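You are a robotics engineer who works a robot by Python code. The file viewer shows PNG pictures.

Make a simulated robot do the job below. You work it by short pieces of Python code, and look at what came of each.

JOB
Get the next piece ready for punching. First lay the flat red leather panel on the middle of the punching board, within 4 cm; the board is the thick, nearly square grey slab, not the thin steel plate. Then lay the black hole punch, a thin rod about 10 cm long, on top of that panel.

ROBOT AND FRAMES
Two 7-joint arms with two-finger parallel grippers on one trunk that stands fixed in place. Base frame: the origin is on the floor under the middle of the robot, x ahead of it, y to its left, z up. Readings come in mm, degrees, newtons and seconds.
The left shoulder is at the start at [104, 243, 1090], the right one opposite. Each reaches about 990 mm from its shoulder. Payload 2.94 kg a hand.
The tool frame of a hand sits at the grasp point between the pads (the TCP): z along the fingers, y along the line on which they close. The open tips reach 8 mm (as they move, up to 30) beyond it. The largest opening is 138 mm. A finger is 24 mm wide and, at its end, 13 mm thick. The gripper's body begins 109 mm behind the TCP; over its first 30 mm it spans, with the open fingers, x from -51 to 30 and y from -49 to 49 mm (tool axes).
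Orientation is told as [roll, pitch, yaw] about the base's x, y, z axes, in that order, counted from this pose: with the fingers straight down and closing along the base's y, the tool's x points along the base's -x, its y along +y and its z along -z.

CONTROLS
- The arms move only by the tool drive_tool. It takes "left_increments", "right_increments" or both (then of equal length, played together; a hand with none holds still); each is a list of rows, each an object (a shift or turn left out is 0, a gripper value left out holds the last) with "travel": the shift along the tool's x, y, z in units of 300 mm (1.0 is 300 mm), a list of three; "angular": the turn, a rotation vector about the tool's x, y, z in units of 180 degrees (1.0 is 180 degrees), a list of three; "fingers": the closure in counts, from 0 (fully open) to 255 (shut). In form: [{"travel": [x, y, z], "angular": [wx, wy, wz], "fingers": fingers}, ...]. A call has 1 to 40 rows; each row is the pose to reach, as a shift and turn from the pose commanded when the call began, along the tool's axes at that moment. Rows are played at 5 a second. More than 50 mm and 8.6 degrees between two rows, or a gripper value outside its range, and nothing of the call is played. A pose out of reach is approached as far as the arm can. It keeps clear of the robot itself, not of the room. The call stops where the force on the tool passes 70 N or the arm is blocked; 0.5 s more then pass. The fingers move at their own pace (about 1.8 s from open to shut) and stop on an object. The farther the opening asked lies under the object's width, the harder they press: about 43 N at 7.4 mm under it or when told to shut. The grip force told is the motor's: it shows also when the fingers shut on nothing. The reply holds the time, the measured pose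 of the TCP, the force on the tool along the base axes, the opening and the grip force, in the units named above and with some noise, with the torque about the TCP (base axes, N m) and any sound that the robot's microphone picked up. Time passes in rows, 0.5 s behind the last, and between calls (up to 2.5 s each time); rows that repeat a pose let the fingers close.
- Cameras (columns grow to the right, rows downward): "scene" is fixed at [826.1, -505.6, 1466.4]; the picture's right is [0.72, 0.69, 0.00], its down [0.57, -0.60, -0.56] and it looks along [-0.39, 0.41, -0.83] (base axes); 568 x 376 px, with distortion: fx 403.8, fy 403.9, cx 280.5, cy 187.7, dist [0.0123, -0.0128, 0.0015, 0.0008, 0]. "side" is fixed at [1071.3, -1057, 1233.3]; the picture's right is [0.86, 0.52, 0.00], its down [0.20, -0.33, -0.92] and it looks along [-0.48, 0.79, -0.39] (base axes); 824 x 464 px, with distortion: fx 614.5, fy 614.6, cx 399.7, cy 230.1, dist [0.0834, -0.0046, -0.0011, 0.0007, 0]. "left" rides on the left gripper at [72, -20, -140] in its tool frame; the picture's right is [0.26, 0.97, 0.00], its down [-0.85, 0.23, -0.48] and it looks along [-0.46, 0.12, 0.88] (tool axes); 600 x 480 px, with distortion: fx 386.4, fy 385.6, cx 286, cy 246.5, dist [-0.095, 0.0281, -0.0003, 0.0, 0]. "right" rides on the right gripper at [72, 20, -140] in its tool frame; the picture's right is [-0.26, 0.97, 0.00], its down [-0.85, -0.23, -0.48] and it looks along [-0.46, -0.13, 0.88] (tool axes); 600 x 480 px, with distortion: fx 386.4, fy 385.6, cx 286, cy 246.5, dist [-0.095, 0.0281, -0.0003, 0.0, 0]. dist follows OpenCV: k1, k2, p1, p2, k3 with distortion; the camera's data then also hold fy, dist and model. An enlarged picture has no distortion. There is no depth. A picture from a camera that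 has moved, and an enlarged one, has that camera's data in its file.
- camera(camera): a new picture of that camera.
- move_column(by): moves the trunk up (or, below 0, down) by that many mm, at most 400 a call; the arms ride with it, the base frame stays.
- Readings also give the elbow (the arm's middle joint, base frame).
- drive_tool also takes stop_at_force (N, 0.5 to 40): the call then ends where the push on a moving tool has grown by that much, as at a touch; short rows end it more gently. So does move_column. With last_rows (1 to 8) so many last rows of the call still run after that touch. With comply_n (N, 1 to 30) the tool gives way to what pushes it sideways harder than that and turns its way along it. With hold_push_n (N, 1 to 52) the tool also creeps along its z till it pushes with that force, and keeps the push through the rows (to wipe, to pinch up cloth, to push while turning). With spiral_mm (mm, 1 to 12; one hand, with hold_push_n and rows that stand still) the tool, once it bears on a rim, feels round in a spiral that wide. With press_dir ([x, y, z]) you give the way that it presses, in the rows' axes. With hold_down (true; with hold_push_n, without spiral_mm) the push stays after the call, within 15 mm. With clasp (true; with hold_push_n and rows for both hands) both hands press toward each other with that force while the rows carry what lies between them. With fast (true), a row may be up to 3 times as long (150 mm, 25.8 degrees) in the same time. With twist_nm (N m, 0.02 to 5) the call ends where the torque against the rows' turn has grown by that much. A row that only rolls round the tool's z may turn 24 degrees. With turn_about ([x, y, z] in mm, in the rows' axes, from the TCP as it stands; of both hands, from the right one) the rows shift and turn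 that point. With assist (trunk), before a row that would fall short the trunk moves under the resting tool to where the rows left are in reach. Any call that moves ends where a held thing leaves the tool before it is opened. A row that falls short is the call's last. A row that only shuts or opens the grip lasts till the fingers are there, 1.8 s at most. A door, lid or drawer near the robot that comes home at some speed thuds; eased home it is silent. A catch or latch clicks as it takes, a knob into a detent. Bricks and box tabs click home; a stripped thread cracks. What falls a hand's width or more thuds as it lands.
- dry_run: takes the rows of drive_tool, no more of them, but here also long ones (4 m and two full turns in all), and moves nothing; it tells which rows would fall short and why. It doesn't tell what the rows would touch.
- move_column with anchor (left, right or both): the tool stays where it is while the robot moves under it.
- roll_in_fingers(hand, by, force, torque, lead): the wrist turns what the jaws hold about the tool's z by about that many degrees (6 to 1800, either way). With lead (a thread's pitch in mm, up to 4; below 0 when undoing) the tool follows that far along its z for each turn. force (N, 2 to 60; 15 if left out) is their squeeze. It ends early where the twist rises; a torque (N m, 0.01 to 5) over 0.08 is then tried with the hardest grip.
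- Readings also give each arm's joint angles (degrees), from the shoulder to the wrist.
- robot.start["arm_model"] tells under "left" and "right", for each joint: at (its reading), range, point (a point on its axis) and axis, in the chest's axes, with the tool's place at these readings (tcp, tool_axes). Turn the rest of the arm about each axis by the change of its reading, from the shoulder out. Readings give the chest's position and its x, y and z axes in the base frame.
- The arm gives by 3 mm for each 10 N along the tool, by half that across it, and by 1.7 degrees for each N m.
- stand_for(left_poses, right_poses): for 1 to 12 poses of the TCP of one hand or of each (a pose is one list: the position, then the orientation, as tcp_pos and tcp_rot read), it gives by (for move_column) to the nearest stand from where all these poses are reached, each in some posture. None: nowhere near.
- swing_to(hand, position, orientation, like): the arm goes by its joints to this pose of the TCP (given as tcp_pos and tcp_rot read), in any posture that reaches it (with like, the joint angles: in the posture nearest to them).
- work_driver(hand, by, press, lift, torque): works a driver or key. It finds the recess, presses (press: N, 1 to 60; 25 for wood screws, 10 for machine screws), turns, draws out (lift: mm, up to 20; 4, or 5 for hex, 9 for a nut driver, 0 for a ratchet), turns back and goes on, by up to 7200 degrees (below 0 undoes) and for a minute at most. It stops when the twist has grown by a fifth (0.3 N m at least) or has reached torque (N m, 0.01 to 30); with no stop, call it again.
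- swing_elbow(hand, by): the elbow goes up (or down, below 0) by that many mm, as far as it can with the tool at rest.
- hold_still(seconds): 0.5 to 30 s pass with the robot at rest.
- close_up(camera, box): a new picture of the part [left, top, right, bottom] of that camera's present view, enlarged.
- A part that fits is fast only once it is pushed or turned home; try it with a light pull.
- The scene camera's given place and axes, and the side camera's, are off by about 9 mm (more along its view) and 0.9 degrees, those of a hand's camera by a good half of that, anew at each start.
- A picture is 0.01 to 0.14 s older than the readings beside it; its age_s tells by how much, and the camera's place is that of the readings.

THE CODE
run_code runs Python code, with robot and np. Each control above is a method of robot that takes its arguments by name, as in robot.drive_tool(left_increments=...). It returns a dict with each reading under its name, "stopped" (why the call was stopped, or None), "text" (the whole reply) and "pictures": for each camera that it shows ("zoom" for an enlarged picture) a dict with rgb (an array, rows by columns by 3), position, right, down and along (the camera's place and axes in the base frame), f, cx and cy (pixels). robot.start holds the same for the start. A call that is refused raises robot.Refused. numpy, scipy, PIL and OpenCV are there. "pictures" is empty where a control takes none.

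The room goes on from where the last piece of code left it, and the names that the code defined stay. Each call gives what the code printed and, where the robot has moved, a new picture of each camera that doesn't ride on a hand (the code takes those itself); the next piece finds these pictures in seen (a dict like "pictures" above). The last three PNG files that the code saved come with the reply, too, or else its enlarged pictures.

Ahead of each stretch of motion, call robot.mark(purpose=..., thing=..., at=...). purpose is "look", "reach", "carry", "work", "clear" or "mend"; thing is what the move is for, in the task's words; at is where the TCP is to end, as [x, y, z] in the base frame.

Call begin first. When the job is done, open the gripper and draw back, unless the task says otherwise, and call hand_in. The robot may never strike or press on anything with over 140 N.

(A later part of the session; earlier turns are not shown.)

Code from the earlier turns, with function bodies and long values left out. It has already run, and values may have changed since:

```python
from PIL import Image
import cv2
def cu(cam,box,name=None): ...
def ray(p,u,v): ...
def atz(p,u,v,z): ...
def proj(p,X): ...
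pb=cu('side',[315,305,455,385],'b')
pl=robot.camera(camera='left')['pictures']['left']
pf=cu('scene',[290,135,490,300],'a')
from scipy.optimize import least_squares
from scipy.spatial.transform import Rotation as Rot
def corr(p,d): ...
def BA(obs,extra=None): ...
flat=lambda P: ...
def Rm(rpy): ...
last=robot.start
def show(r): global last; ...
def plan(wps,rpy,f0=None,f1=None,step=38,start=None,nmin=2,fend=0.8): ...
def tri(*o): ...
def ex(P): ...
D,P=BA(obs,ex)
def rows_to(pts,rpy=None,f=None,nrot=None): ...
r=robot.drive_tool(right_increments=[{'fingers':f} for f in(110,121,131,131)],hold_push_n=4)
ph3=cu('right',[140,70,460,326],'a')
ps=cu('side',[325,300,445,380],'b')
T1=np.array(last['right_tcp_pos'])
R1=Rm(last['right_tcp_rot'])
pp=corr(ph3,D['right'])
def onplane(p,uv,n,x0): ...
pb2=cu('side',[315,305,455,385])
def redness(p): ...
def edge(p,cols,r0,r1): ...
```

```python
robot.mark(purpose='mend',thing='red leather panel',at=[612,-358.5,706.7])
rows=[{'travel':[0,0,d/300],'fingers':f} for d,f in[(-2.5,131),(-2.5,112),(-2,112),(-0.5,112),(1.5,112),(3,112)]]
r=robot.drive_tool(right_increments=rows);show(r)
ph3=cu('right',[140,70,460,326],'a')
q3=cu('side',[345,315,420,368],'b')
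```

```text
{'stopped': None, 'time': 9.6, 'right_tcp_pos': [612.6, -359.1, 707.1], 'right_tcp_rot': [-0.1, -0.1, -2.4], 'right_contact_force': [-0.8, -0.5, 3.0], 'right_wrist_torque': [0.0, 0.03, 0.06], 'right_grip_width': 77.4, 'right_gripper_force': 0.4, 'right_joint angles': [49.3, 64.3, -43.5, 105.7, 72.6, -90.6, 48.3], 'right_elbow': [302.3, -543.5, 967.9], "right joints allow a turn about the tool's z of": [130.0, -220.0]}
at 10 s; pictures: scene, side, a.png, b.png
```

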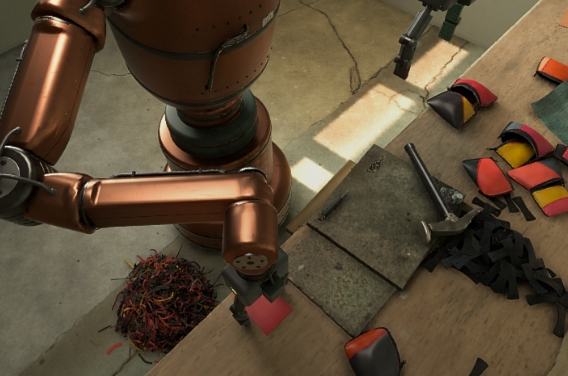

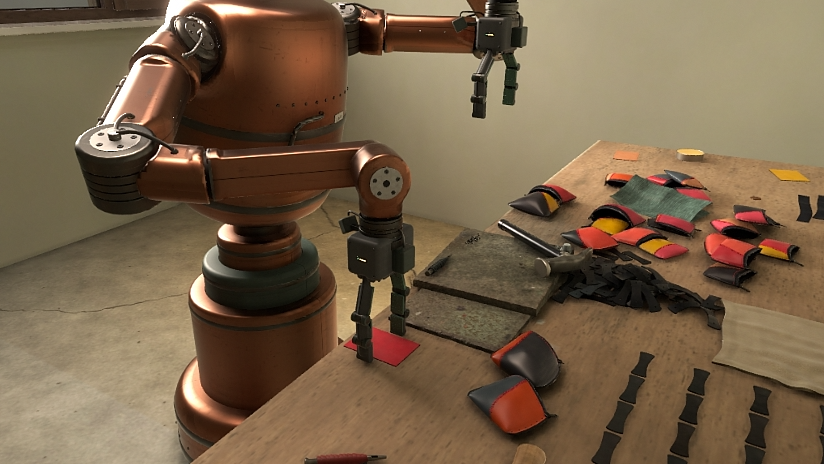

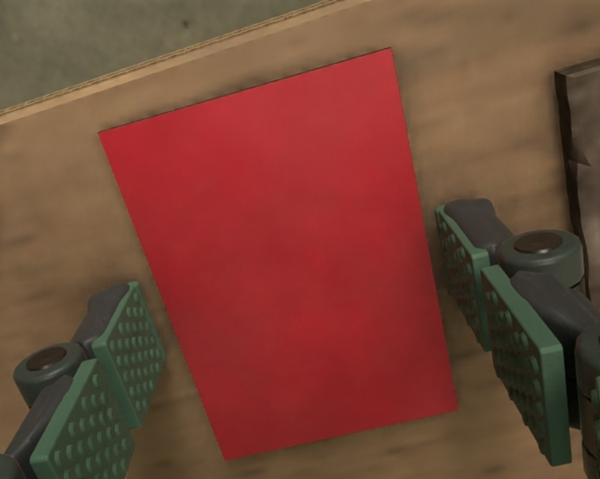

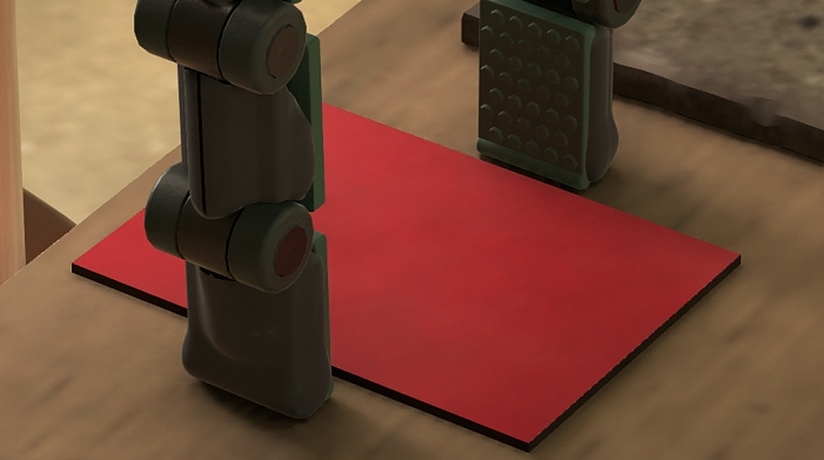

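```python
robot.mark(purpose='reach',thing='red leather panel',at=[612.5,-359,708])
rows=[{'travel':[0,0,d/300],'fingers':f} for d,f in[(0.5,121),(0.7,132),(0.7,132)]]
r=robot.drive_tool(right_increments=rows);show(r)
ph3=cu('right',[140,70,460,326],'a')
q3=cu('side',[345,315,420,368],'b')
```

```text
{'stopped': None, 'time': 10.8, 'right_tcp_pos': [612.0, -359.8, 709.0], 'right_tcp_rot': [-0.2, -0.1, -2.4], 'right_contact_force': [-0.8, -1.0, 10.8], 'right_wrist_torque': [-0.02, 0.08, 0.01], 'right_grip_width': 65.1, 'right_gripper_force': 2.9, 'right_joint angles': [49.5, 64.3, -43.3, 105.6, 72.8, -90.9, 48.3], 'right_elbow': [302.3, -542.2, 972.7], "right joints allow a turn about the tool's z of": [130.0, -220.0]}
at 11 s; pictures: scene, side, a.png, b.png
```

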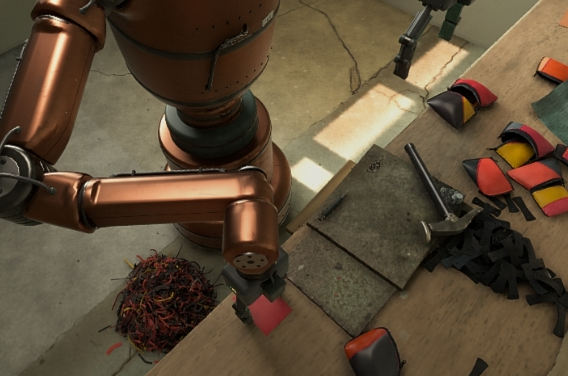

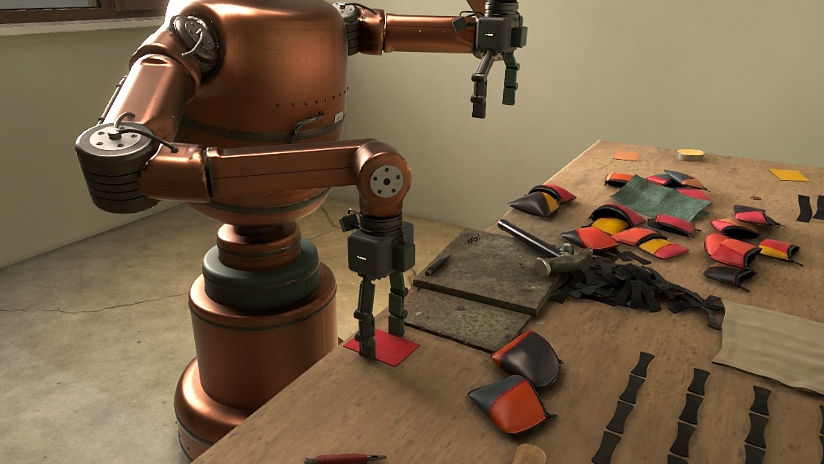

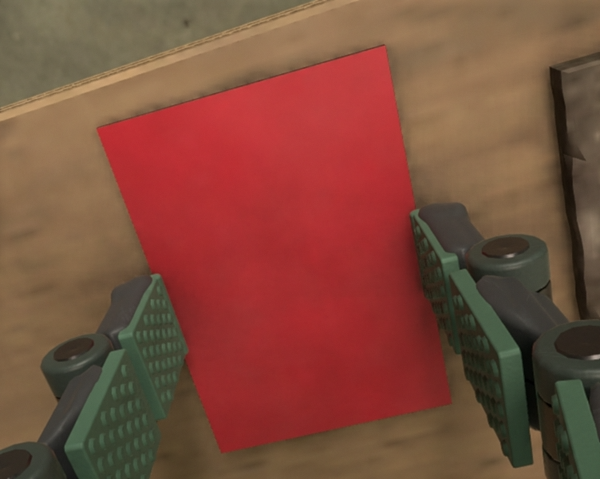

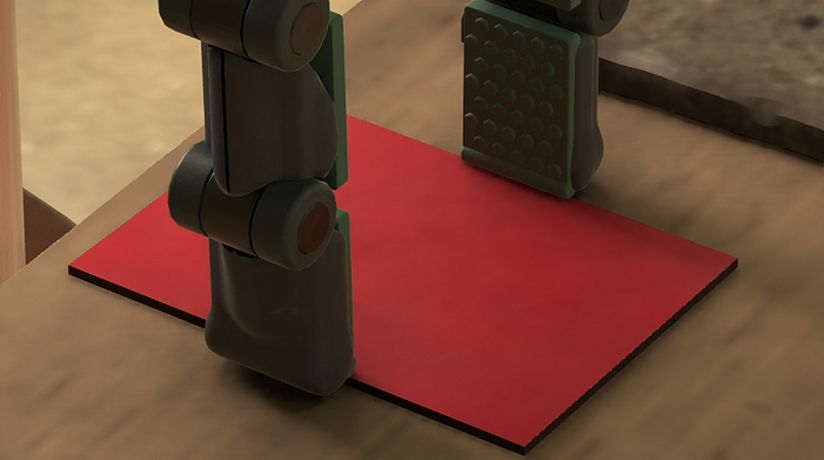

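```python
hist={'D_hand':ph3,'D_side':q3}
K=np.array([[ph3['f'],0,ph3['cx']],[0,ph3['f'],ph3['cy']],[0,0,1]])
obj=np.array([[-50,-35,0],[-50,35,0],[50,35,0],[50,-35,0]],float)
im={'A':[(97,134),(391,51),(457,413),(225,464)],'B':[(98,129),(385,47),(451,404),(222,453)],'C':[(99,132),(391,49),(457,410),(226,460)],'D':[(98,128),(386,46),(451,404),(221,453)]}
pp=corr(ph3,D['right']);Rz=Rot.from_euler('z',-2.3,degrees=True).as_matrix()
tips={'A':[(122,288),(451,207)],'B':[(159,275),(411,211)],'C':[(135,283),(436,208)],'D':[(159,275),(411,211)]}
T1=np.array(last['right_tcp_pos']);R1=Rm(last['right_tcp_rot'])
for k,v in im.items():
    def res(x):
        q=dict(pp);q['position']=x[:3];Rr=Rot.from_euler('z',-2.3+x[3],degrees=True).as_matrix()
        return np.ravel([proj(q,Rr@o)-uv for o,uv in zip(obj,v)])
    s=least_squares(res,[-70,20,160,0]);print(k,s.x.round(2),round(s.cost,2),[(R1.T@(onplane(pp,uv,R1[:,0],T1+R1[:,0]*11.5)-T1)).round(1) for uv in tips[k]])
hist['D1']=cu('side',[380,318,416,342],'a')
hist['D2']=cu('side',[350,340,386,364],'b')
hist['L']=cu('side',[462,80,530,124],'c')
```

```text
A [-7.355e+01  2.057e+01  1.647e+02 -5.000e-02] 4.67 [array([ 11.5, -43.2,  23.8]), array([11.5, 43.2, 22.5])]
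B [-7.3010e+01  2.1330e+01  1.6912e+02 -1.5000e-01] 1.68 [array([ 11.5, -33.3,  26.4]), array([11.5, 34. , 26.6])]
C [-7.3400e+01  2.0310e+01  1.6606e+02 -2.0000e-02] 3.35 [array([ 11.5, -39.8,  25. ]), array([11.5, 39.9, 24.4])]
D [-72.76  21.26 168.78  -0.29] 1.6 [array([ 11.5, -33.3,  26.4]), array([11.5, 34. , 26.6])]
at 11 s; pictures: a.png, b.png, c.png
```

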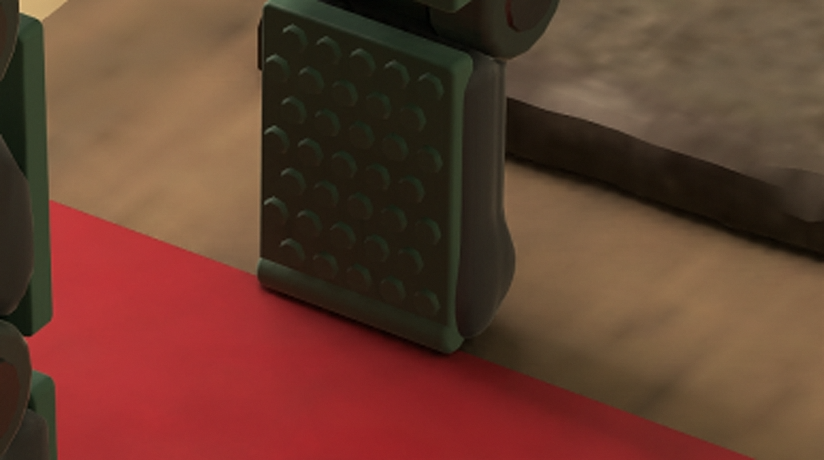

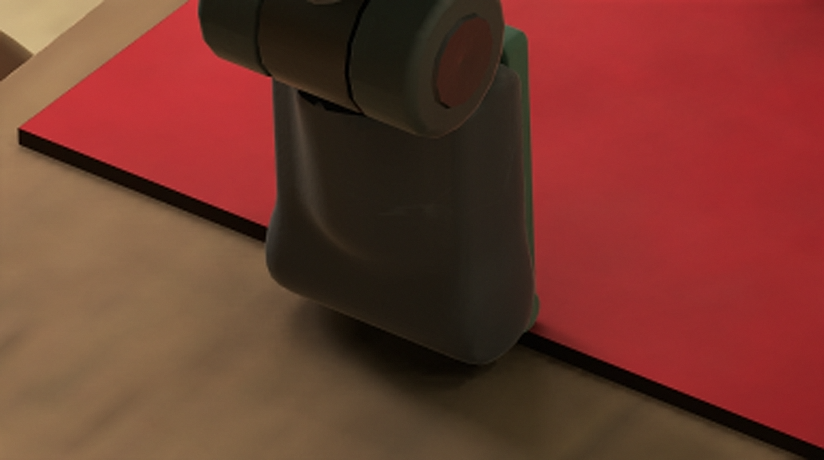

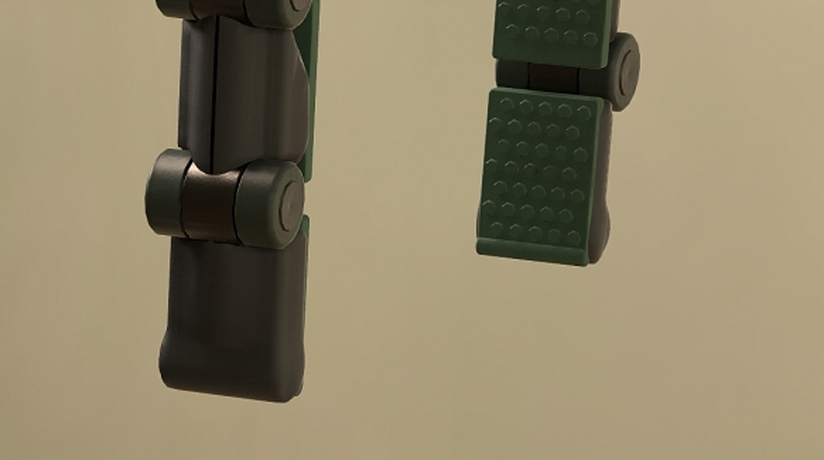

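```python
pe1=robot.camera(camera='right')['pictures']['right'];Image.fromarray(pe1['rgb']).save('a.png')
pe2=cu('right',[130,50,330,210],'b')
for uv in[(0,121),(368,0),(0,106),(322,0)]: print(atz(pp,*uv,681.3).round(1))
for uv in im['D']: print(atz(pp,*uv,683.3).round(1))
```

```text
[ 550.8 -414.4  681.3]
[ 552.1 -324.   681.3]
[ 547.7 -412.7  681.3]
[ 549.  -333.6  681.3]
[ 559.2 -391.9  683.3]
[ 562.2 -322.6  683.3]
[ 661.9 -327.1  683.3]
[ 659.2 -396.8  683.3]
at 11 s; pictures: a.png, b.png
```

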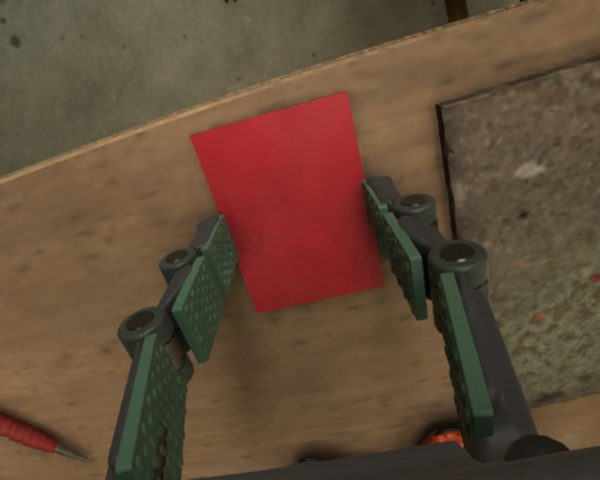

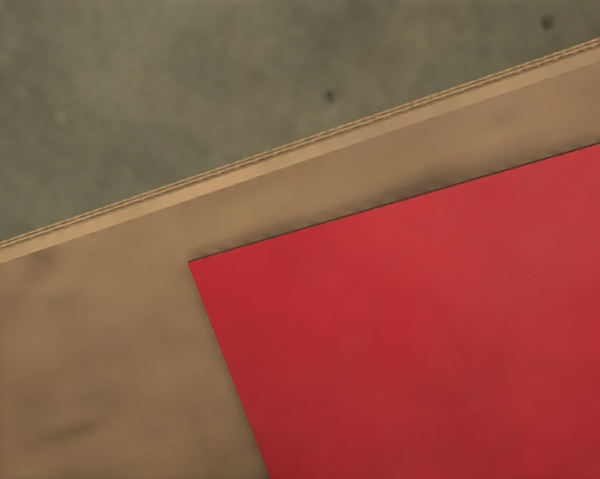

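```python
robot.mark(purpose='work',thing='red leather panel',at=[570,-358,709])
n=8
rows=[{'travel':[42*(3*u*u-2*u**3)/300,0,-0.6/300]} for u in np.arange(1,n+1)/n]
r=robot.drive_tool(right_increments=rows);show(r)
hist['E_hand']=ph4=cu('right',[140,70,460,326],'a')
hist['E_side']=cu('side',[305,295,425,375],'b')
```

```text
{'stopped': None, 'time': 12.8, 'right_tcp_pos': [571.5, -357.7, 710.1], 'right_tcp_rot': [0.0, -0.6, -2.5], 'right_contact_force': [2.6, -0.7, 9.0], 'right_wrist_torque': [0.01, -0.01, 0.01], 'right_grip_width': 65.1, 'right_gripper_force': 1.7, 'right_joint angles': [44.7, 68.4, -41.6, 114.3, 72.7, -89.7, 52.5], 'right_elbow': [275.6, -562.1, 975.8], "right joints allow a turn about the tool's z of": [130.0, -220.0]}
at 13 s; pictures: scene, side, a.png, b.png
```

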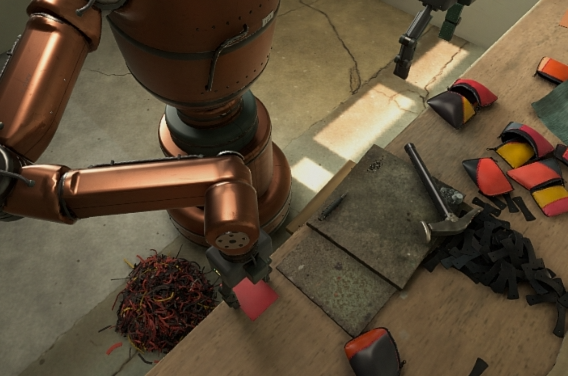

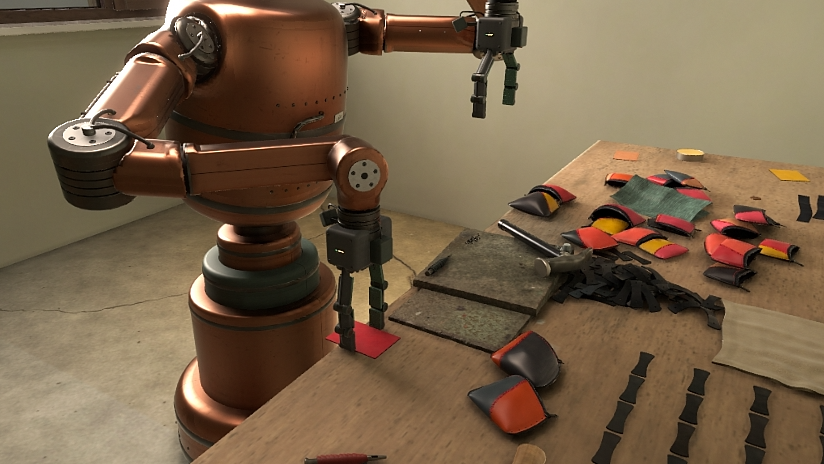

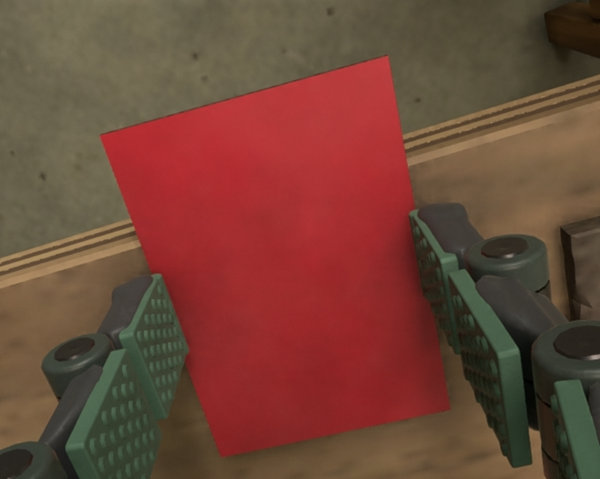

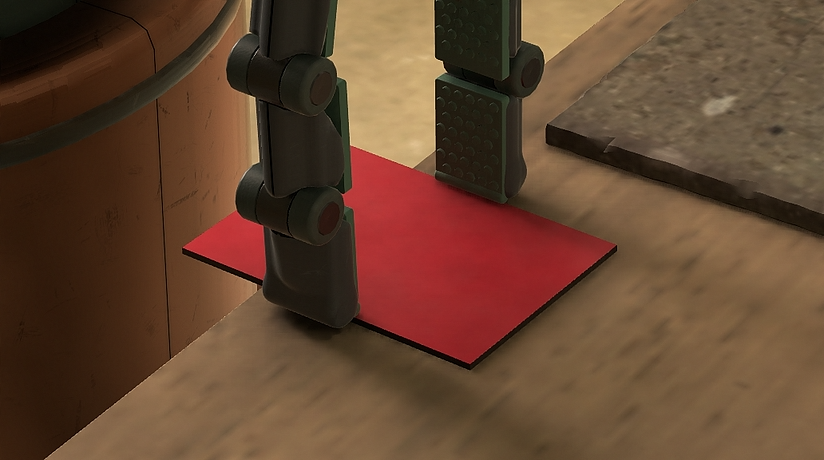

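```python
pp=corr(ph4,D['right'])
for uv in[(101,135),(388,57),(450,410),(221,457)]: print(atz(pp,*uv,683.3).round(1))
for uv in[(0,289),(600,101)]: print('top',atz(pp,*uv,681.3).round(1))
for uv in[(0,277),(600,90)]: print('out',atz(pp,*uv,679.3).round(1))
```

```text
[ 520.1 -387.8  683.3]
[ 523.9 -319.1  683.3]
[ 622.8 -324.2  683.3]
[ 619.4 -393.4  683.3]
top [ 549.6 -431.5  681.3]
top [ 548.5 -274.3  681.3]
out [ 547.  -430.9  679.3]
out [ 546.6 -273.4  679.3]
at 13 s; pictures: none, as the robot has not moved
```

```python
robot.mark(purpose='reach',thing='red leather panel',at=[529.5,-356,702.7])
seq=[(0,-4,132),(3,-7,100),(14,-8,100),(28,-8,100),(38,-6.5,100),(41,-3,100),(41,1.5,100),(41,4,100)]
rows=[{'travel':[x/300,0.5*x/41/300,z/300],'fingers':f} for x,z,f in seq]
r=robot.drive_tool(right_increments=rows);show(r)
hist['F_hand']=ph4=cu('right',[140,130,460,386],'a')
hist['F_side']=cu('side',[300,290,420,370],'b')
```

```text
{'stopped': None, 'time': 14.8, 'right_tcp_pos': [528.9, -355.9, 701.0], 'right_tcp_rot': [0.0, 0.3, -2.4], 'right_contact_force': [0.0, 0.2, 1.0], 'right_wrist_torque': [-0.02, 0.01, -0.02], 'right_grip_width': 83.9, 'right_gripper_force': 0.0, 'right_joint angles': [39.7, 71.8, -40.7, 121.6, 72.3, -88.1, 56.0], 'right_elbow': [249.5, -578.1, 981.3], "right joints allow a turn about the tool's z of": [130.0, -230.0]}
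at 15 s; pictures: scene, side, a.png, b.png
```

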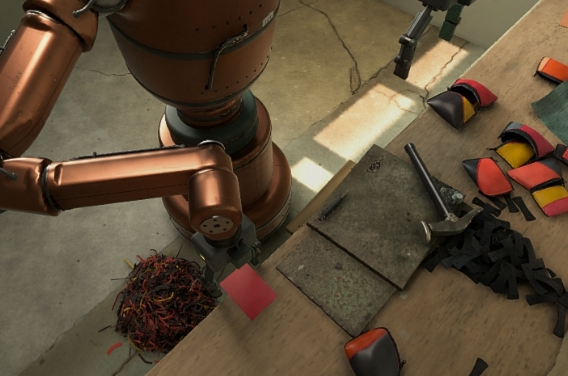

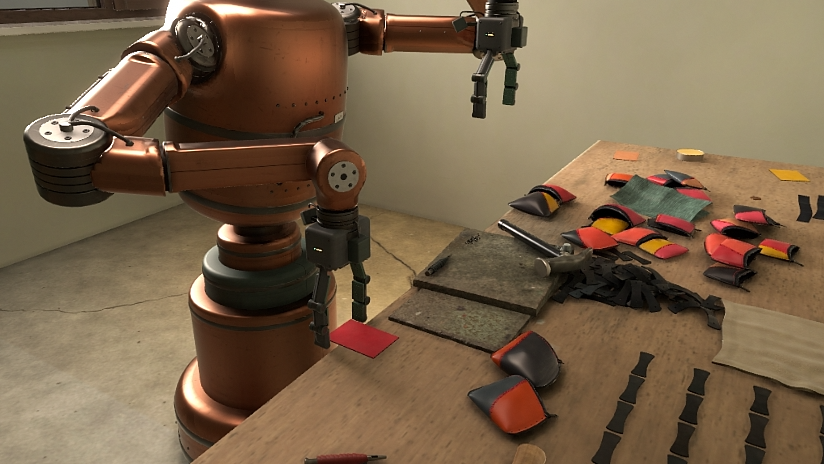

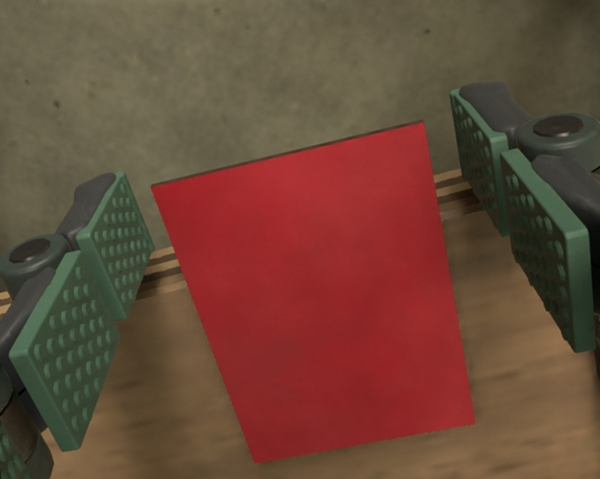

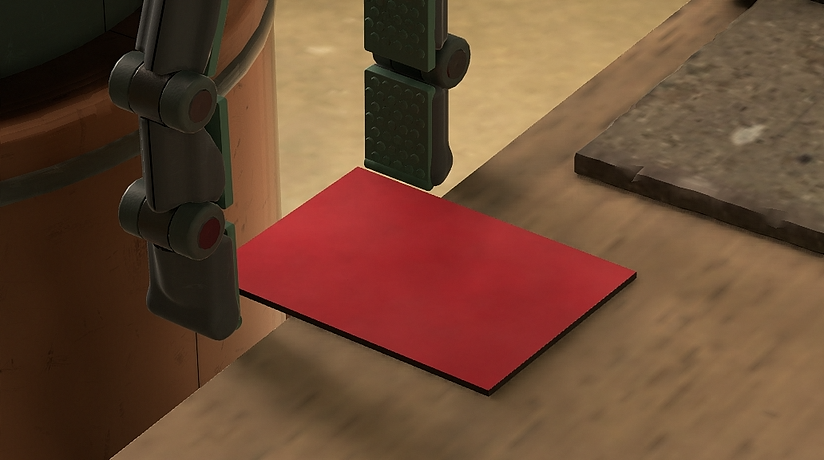

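```python
robot.mark(purpose='reach',thing='red leather panel',at=[529,-356,702.3])
rows=[{'travel':[0,0,z/300],'fingers':f} for z,f in[(-1.3,112),(-1.3,122),(-1.3,131),(-1.3,131)]]
r=robot.drive_tool(right_increments=rows);show(r)
hist['G_hand']=ph4=cu('right',[140,130,460,386],'a')
hist['G_side']=cu('side',[300,290,420,370],'b')
```

```text
{'stopped': None, 'time': 16.6, 'right_tcp_pos': [528.7, -356.1, 702.9], 'right_tcp_rot': [0.0, 0.3, -2.4], 'right_contact_force': [0.9, -0.3, 1.2], 'right_mean force': [-0.21, 0.17, -0.01], 'right_wrist_torque': [-0.03, -0.07, 0.0], 'right_grip_width': 70.1, 'right_gripper_force': 12.1, 'right_joint angles': [39.7, 71.9, -40.5, 121.7, 72.5, -88.2, 56.0], 'right_elbow': [246.6, -577.0, 980.2], "right joints allow a turn about the tool's z of": [130.0, -230.0]}
at 17 s; pictures: scene, side, a.png, b.png
```

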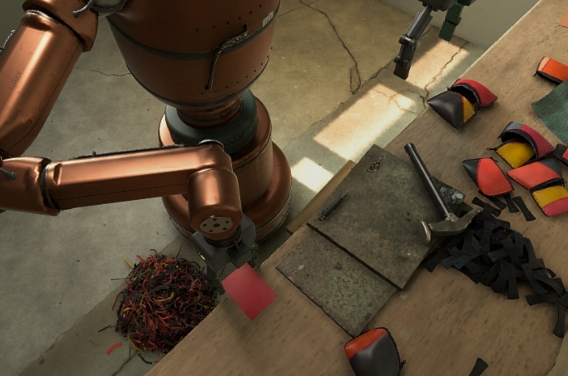

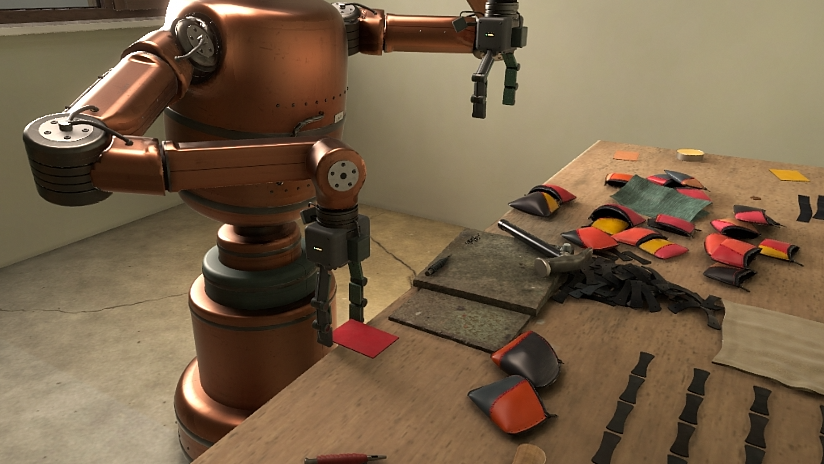

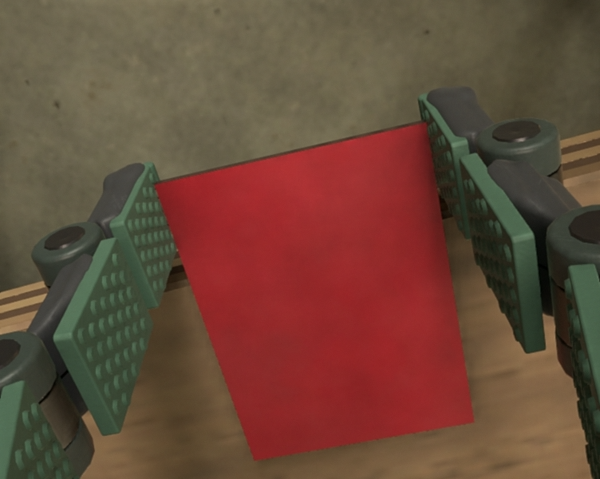

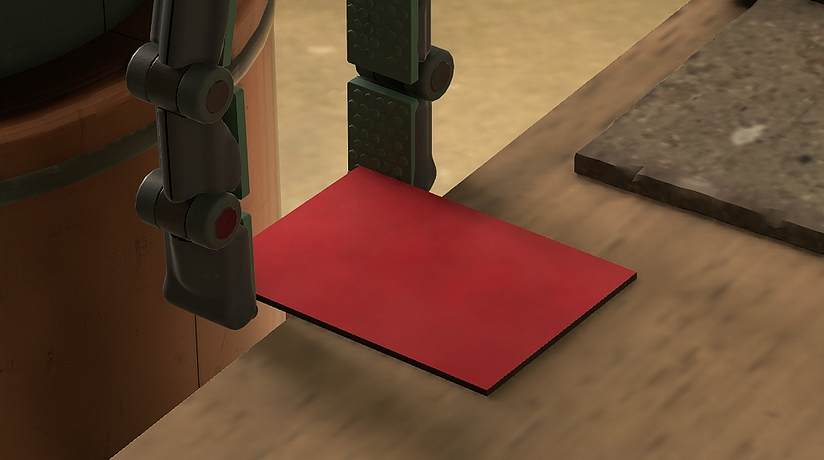

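```python
sf=corr(pf,D['scene'])
b2=(atz(sf,457,137,703.5)+atz(corr(pl,D['left']),239,283,703.5))/2
bc=(P['b0']+P['b1']+P['b3']+b2)/4;print('board',bc,b2)
for uv in[(350,198),(348,215),(368,248),(359,222),(410,190),(365,100)]: print(atz(sf,*uv,722).round(0))
robot.mark(purpose='carry',thing='red leather panel',at=[667,-68,730.5])
rows=plan([[529,-356,738],[548,-345,750]],[0,0,-2.4],step=18)
r=robot.drive_tool(right_increments=rows);show(r)
hist['H_hand']=ph4=cu('right',[140,130,460,386],'a')
hist['H_side']=cu('side',[300,260,440,360],'b')
```

```text
board [664.18798095 -25.64257467 703.48138991] [773.92948902 120.35964021 703.5       ]
[736. -20. 722.]
[744. -37. 722.]
[775. -53. 722.]
[755. -36. 722.]
[771.  24. 722.]
[686.  83. 722.]
{'stopped': None, 'time': 18.6, 'right_tcp_pos': [548.0, -344.8, 749.2], 'right_tcp_rot': [0.0, 0.3, -2.4], 'right_contact_force': [-0.6, -0.2, 0.2], 'right_wrist_torque': [-0.08, 0.02, 0.01], 'right_grip_width': 67.4, 'right_gripper_force': 0.0, 'right_joint angles': [45.4, 71.4, -38.7, 121.0, 77.3, -93.2, 56.9], 'right_elbow': [268.4, -569.9, 996.7], "right joints allow a turn about the tool's z of": [120.0, -230.0]}
at 19 s; pictures: scene, side, a.png, b.png
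```

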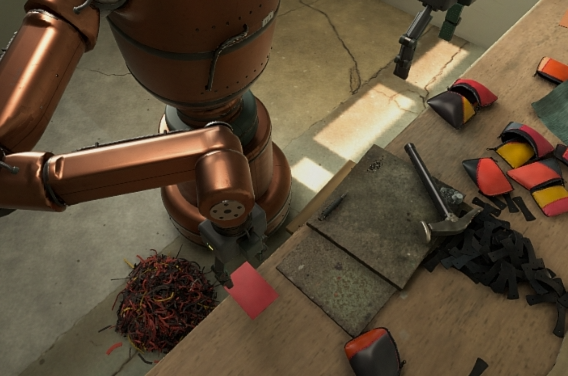

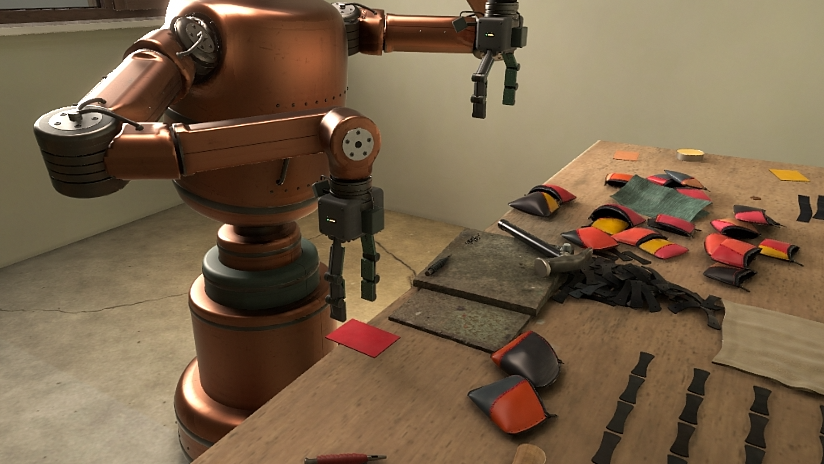

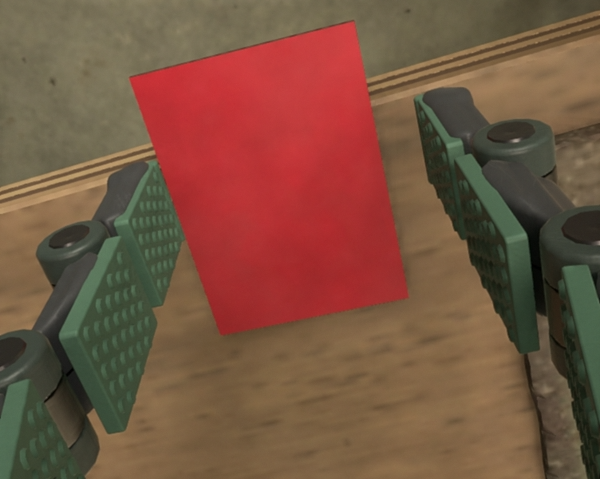

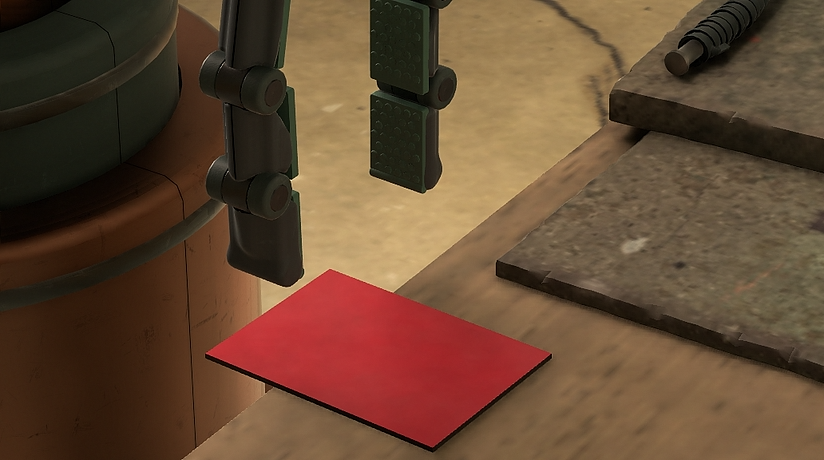

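```python
print(r['text'])
g2=cu('side',[300,290,420,370],'b')
Image.fromarray(np.clip(128+2*(g2['rgb'].astype(int)-hist['G_side']['rgb']),0,255).astype('uint8')).save('a.png')
a=hist['G_hand']['rgb']
w=np.hstack([cv2.resize(a[140:280,90:210],None,fx=4,fy=4,interpolation=cv2.INTER_CUBIC),cv2.resize(a[75:215,380:500],None,fx=4,fy=4,interpolation=cv2.INTER_CUBIC)])
Image.fromarray(w).save('c.png')
pp=corr(ph4,D['right'])
for uv in[(130,77),(354,22),(408,297),(221,335)]: print(atz(pp,*uv,683.3).round(1))
```

```text
time: 18.6
left_tcp_pos: [571.8, 129.0, 972.3]
left_tcp_rot: [0.0, 0.0, 0.0]
left_contact_force: [0.2, 0.2, 0.3]
left_wrist_torque: [0.01, 0.0, -0.01]
left_grip_width: 138.1
left_gripper_force: 0.1
left_joint angles: [83.6, 49.9, -41.1, 114.5, 97.5, -115.1, 82.2]
left_elbow: [431.5, 424.4, 1077.9]
right_tcp_pos: [548.0, -344.8, 749.2]
right_tcp_rot: [0.0, 0.3, -2.4]
right_contact_force: [-0.6, -0.2, 0.2]
right_wrist_torque: [-0.08, 0.02, 0.01]
right_grip_width: 67.4
right_gripper_force: 0.0
right_joint angles: [45.4, 71.4, -38.7, 121.0, 77.3, -93.2, 56.9]
right_elbow: [268.4, -569.9, 996.7]
right joints allow a turn about the tool's z of: [120.0, -230.0]
trunk travel left (down, up): [-250.0, 484.0]
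chest position: [60.1, 0.4, 1078.9]
chest axes: [[0.9862, 0.0, -0.1658], [0.0, 1.0, 0.0002], [0.1658, -0.0001, 0.9862]]
[ 519.4 -386.7  683.3]
[ 524.1 -317.6  683.3]
[ 623.3 -324.   683.3]
[ 619.4 -393.4  683.3]
at 19 s; pictures: b.png, a.png, c.png
```

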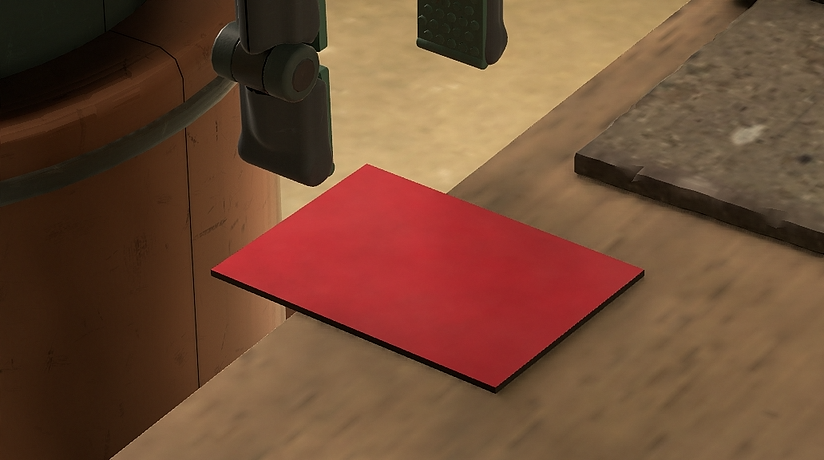

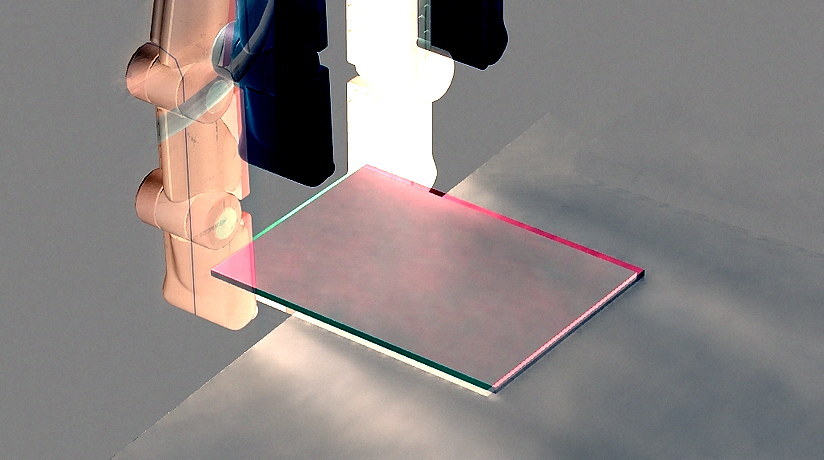

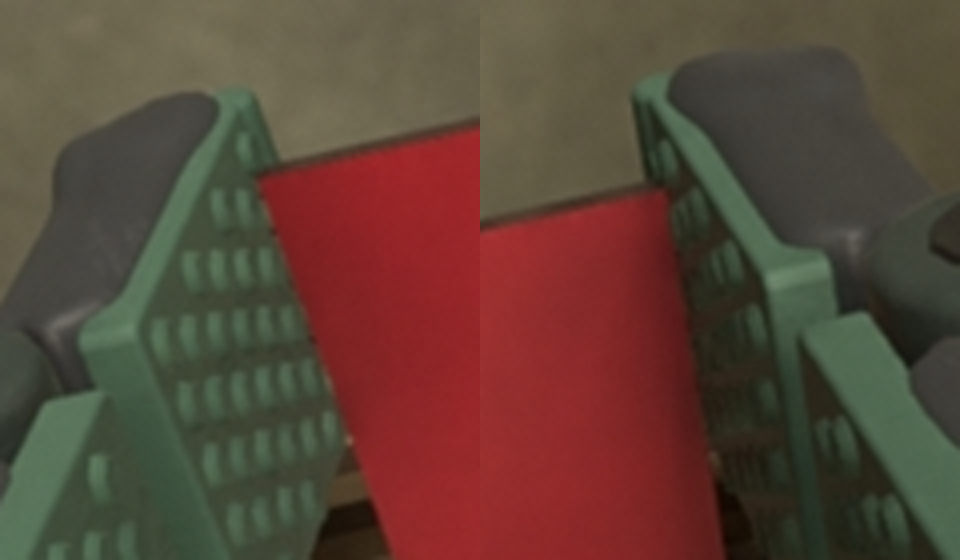

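```python
def panel_fit(p,z,cam='right',guess=None):
    q=corr(p,D[cam]);m=(redness(p)>0.38).astype('uint8')
    n,lab,st,ce=cv2.connectedComponentsWithStats(m)
    k=1+np.argmax(st[1:,4]) if guess is None else lab[tuple(np.round(proj(q,guess)[::-1]).astype(int))]
    c=max(cv2.findContours((lab==k).astype('uint8'),cv2.RETR_EXTERNAL,cv2.CHAIN_APPROX_NONE)[0],key=len)[:,0]
    X=np.array([atz(q,u,v,z)[:2] for u,v in c])
    (cx,cy),(w,h),a=cv2.minAreaRect(X.astype('float32'))
    if w<h: w,h,a=h,w,a-90
    def res(x):
        t=np.radians(x[2]);L=(X-x[:2])@np.array([[np.cos(t),-np.sin(t)],[np.sin(t),np.cos(t)]])
        return np.maximum(abs(L[:,0])-x[3]/2,abs(L[:,1])-x[4]/2)
    return least_squares(res,[cx,cy,a,w,h],loss='cauchy',f_scale=.3).x.round(2)
for k in('D_hand','E_hand','F_hand','G_hand','H_hand'): print(k,panel_fit(hist[k],683.3))
for k in('E_side','F_side','G_side','H_side'): print(k,panel_fit(hist[k],683.3,'side'))
print('now side',panel_fit(g2,683.3,'side'))
pp=corr(hist['H_hand'],D['right'])
for uv in[(0,215),(600,43)]: print('top',atz(pp,*uv,681.3).round(1))
for uv in[(0,206),(600,33)]: print('out',atz(pp,*uv,679.3).round(1))
pp=corr(hist['G_hand'],D['right'])
for uv in[(0,334),(600,178)]: print('top',atz(pp,*uv,681.3).round(1))
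for uv in[(0,322),(600,166)]: print('out',atz(pp,*uv,679.3).round(1))
```

```text
D_hand [ 610.35 -359.77   -2.47   99.35   69.16]
E_hand [ 571.23 -356.29   -3.02   98.75   68.68]
F_hand [ 570.86 -359.58   -3.23  100.41   69.84]
G_hand [ 568.39 -358.62   -3.57   99.53   69.18]
H_hand [ 571.37 -355.55   -3.62   99.37   69.17]
E_side [ 578.06 -358.59   -2.58   90.4    69.67]
F_side [ 570.29 -358.54   -2.91   99.69   69.86]
G_side [ 570.33 -358.24   -3.44  100.08   69.88]
H_side [ 571.6  -356.23   -3.17  100.09   69.88]
now side [ 571.53 -356.16   -3.17  100.05   69.94]
top [ 550.8 -448.8  681.3]
top [ 552.6 -249.6  681.3]
out [ 548.4 -448.4  679.3]
out [ 550.3 -248.6  679.3]
top [ 548.6 -452.5  681.3]
top [ 549.5 -281.4  681.3]
out [ 545.8 -451.8  679.3]
out [ 547.3 -280.4  679.3]
at 19 s; pictures: none, as the robot has not moved
```

```python
robot.mark(purpose='mend',thing='red leather panel',at=[529.5,-353.8,696.5])
rows=plan([[529.5,-353.8,748],[529.5,-353.8,740],[529.5,-353.8,696.5]],[0,0.1,-3.2],131,100,step=13,fend=0.3)
print(plan.pts.round(1))
r=robot.drive_tool(right_increments=rows);show(r)
hist['I_hand']=ph4=cu('right',[140,130,460,386],'a')
hist['I_side']=cu('side',[300,290,420,370],'b')
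print(panel_fit(ph4,683.3))
```

```text
[[ 545.5 -346.   749. ]
 [ 539.  -349.2  747.5]
 [ 532.5 -352.4  740.5]
 [ 530.2 -353.5  728.9]
 [ 529.6 -353.7  717. ]
 [ 529.5 -353.8  706.6]
 [ 529.5 -353.8  699.3]
 [ 529.5 -353.8  696.5]]
{'stopped': None, 'time': 20.6, 'right_tcp_pos': [530.0, -353.2, 696.8], 'right_tcp_rot': [0.1, -0.3, -2.9], 'right_contact_force': [-0.1, -0.3, -0.4], 'right_wrist_torque': [-0.02, 0.02, 0.03], 'right_grip_width': 83.6, 'right_gripper_force': 0.1, 'right_joint angles': [39.1, 71.2, -40.8, 121.7, 71.0, -87.7, 56.6], 'right_elbow': [247.1, -576.0, 976.3], "right joints allow a turn about the tool's z of": [130.0, -230.0]}
[ 570.65 -355.82   -3.51   99.81   69.44]
at 21 s; pictures: scene, side, a.png, b.png
```

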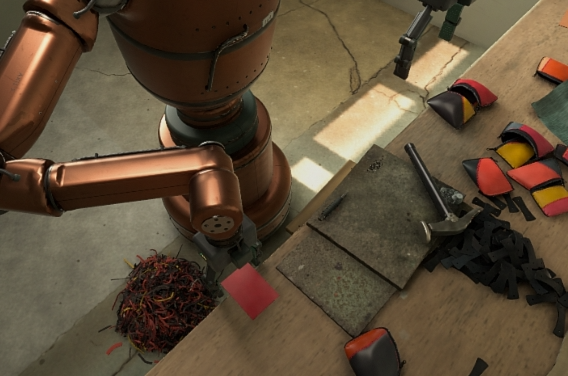

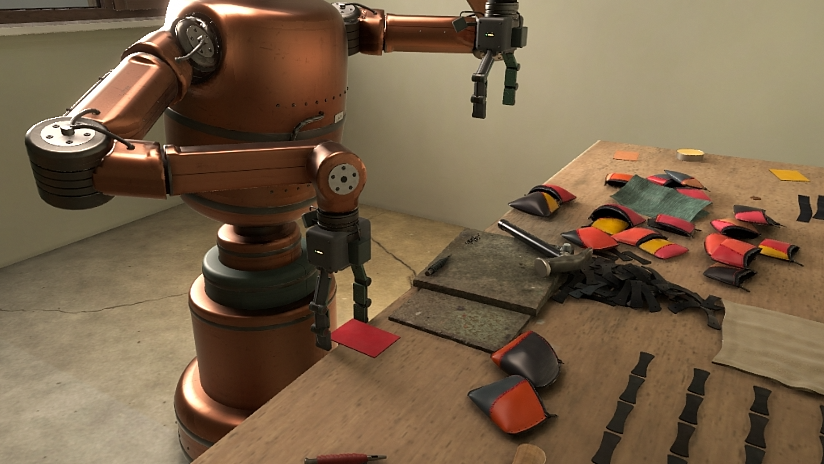

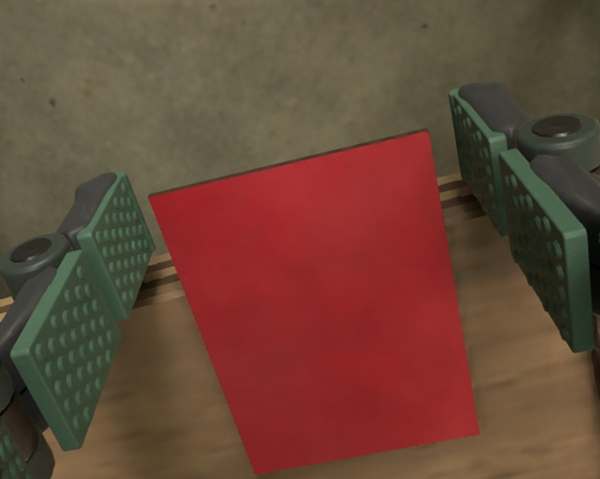

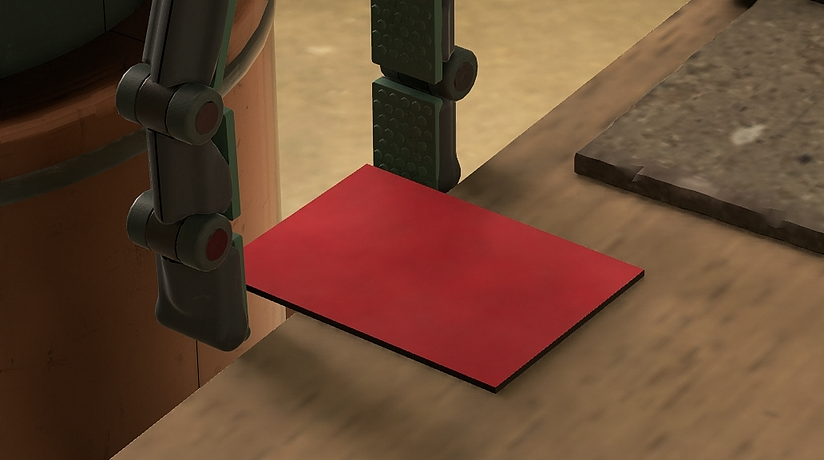

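```python
robot.mark(purpose='reach',thing='red leather panel',at=[530,-353.3,696.8])
r=robot.drive_tool(right_increments=[{'fingers':138}]);show(r)
hist['J_hand']=cu('right',[140,130,460,386]);hist['J_side']=cu('side',[300,290,420,370],'c')
if r['right_gripper_force']>18 and r['right_grip_width']>66:
    robot.mark(purpose='carry',thing='red leather panel',at=[530,-353.3,709])
    r=robot.drive_tool(right_increments=[{'travel':[0,0,-z/300],'fingers':138} for z in(2,6,10,12)]);show(r)
hist['K_hand']=ph4=cu('right',[140,130,460,386],'a')
hist['K_side']=cu('side',[300,290,420,370],'b')
```

```text
{'stopped': None, 'time': 21.9, 'right_tcp_pos': [529.0, -353.3, 696.9], 'right_tcp_rot': [0.1, -0.2, -3.4], 'right_contact_force': [-0.6, -0.3, 1.0], 'right_mean force': [0.0, -0.04, 0.45], 'right_wrist_torque': [-0.02, -0.03, -0.02], 'right_grip_width': 69.3, 'right_gripper_force': 25.6, 'right_joint angles': [39.0, 71.2, -40.7, 121.7, 71.1, -87.7, 57.1], 'right_elbow': [247.1, -576.0, 976.3], "right joints allow a turn about the tool's z of": [130.0, -230.0]}
{'stopped': None, 'time': 23.1, 'right_tcp_pos': [530.6, -352.7, 707.7], 'right_tcp_rot': [0.1, -0.2, -3.4], 'right_contact_force': [-0.4, -0.2, -0.5], 'right_wrist_torque': [0.0, 0.04, 0.0], 'right_grip_width': 69.3, 'right_gripper_force': 24.8, 'right_joint angles': [39.7, 71.9, -39.9, 122.3, 72.4, -88.6, 57.3], 'right_elbow': [246.7, -577.8, 983.4], "right joints allow a turn about the tool's z of": [120.0, -230.0]}
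at 23 s; pictures: scene, side, c.png, a.png, b.png
```

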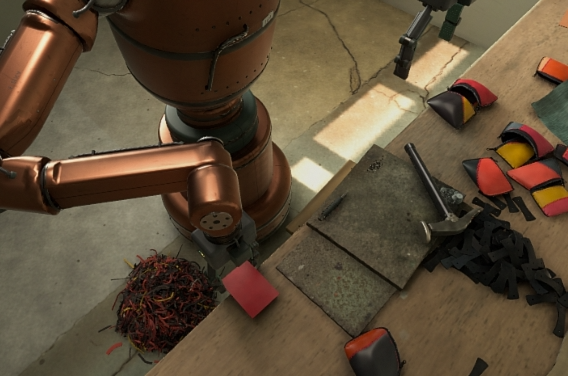

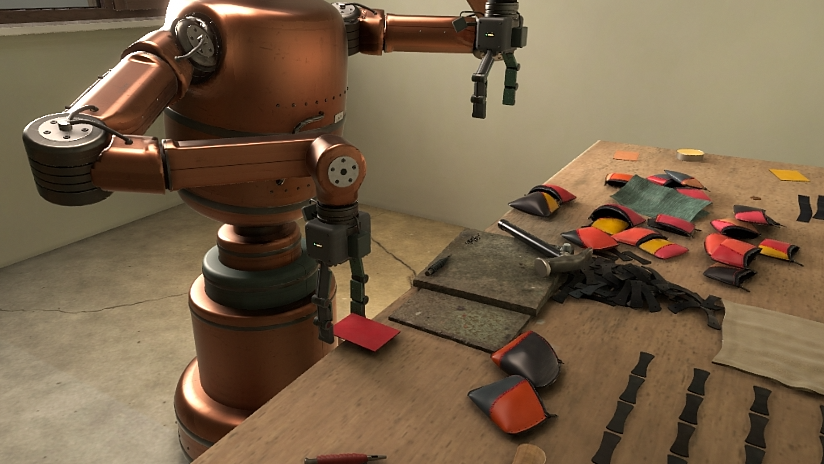

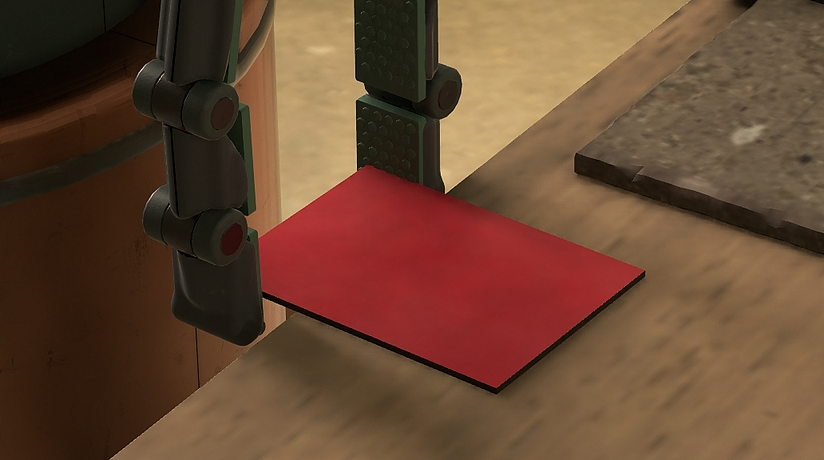

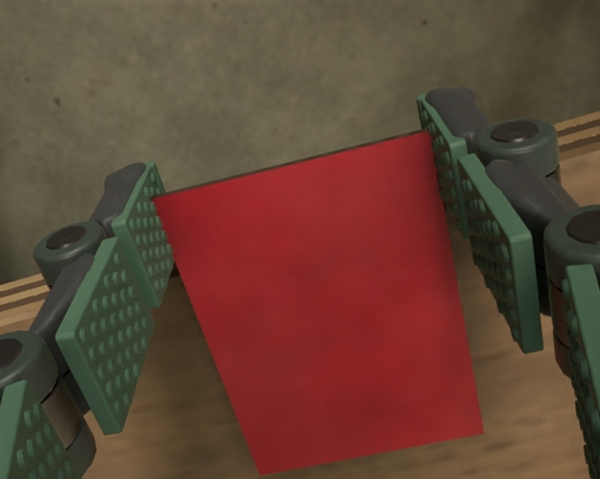

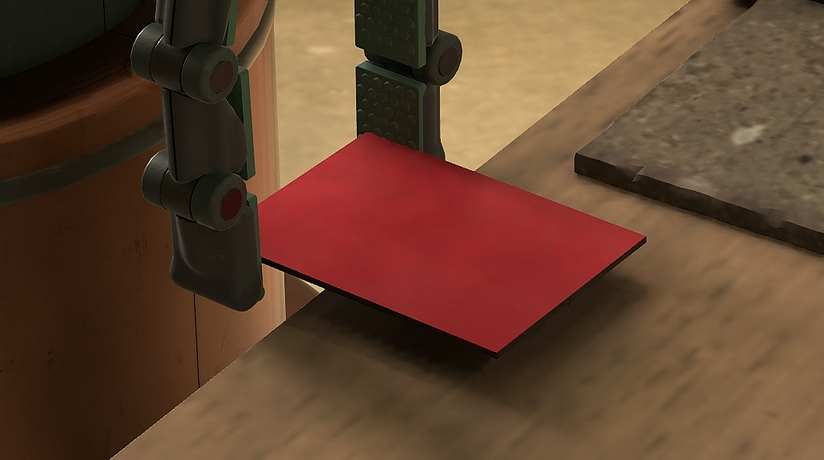

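```python
for k in('J_hand','K_hand'):
    m=redness(hist[k])>.38;print(m.sum(),np.argwhere(m).mean(0).round(2))
rows=plan([[531,-353,775],[665,-345,770],[667,-66,810],[667,-66,748]],[0,7,94],138,138,step=36)
print(plan.pts.round(0));print(robot.dry_run(right_increments=rows)['text'])
```

```text
76490 [303.66 329.89]
76492 [303.69 329.79]
[[ 531. -353.  711.]
 [ 533. -352.  720.]
 [ 540. -351.  733.]
 [ 553. -345.  746.]
 [ 571. -333.  757.]
 [ 589. -315.  765.]
 [ 606. -293.  771.]
 [ 621. -266.  775.]
 [ 633. -238.  778.]
 [ 644. -208.  780.]
 [ 652. -179.  781.]
 [ 658. -151.  781.]
 [ 662. -124.  778.]
 [ 665. -101.  774.]
 [ 666.  -83.  768.]
 [ 667.  -71.  760.]
 [ 667.  -66.  751.]
 [ 667.  -66.  748.]]
every row is in reach
at 23 s; pictures: scene, side
```

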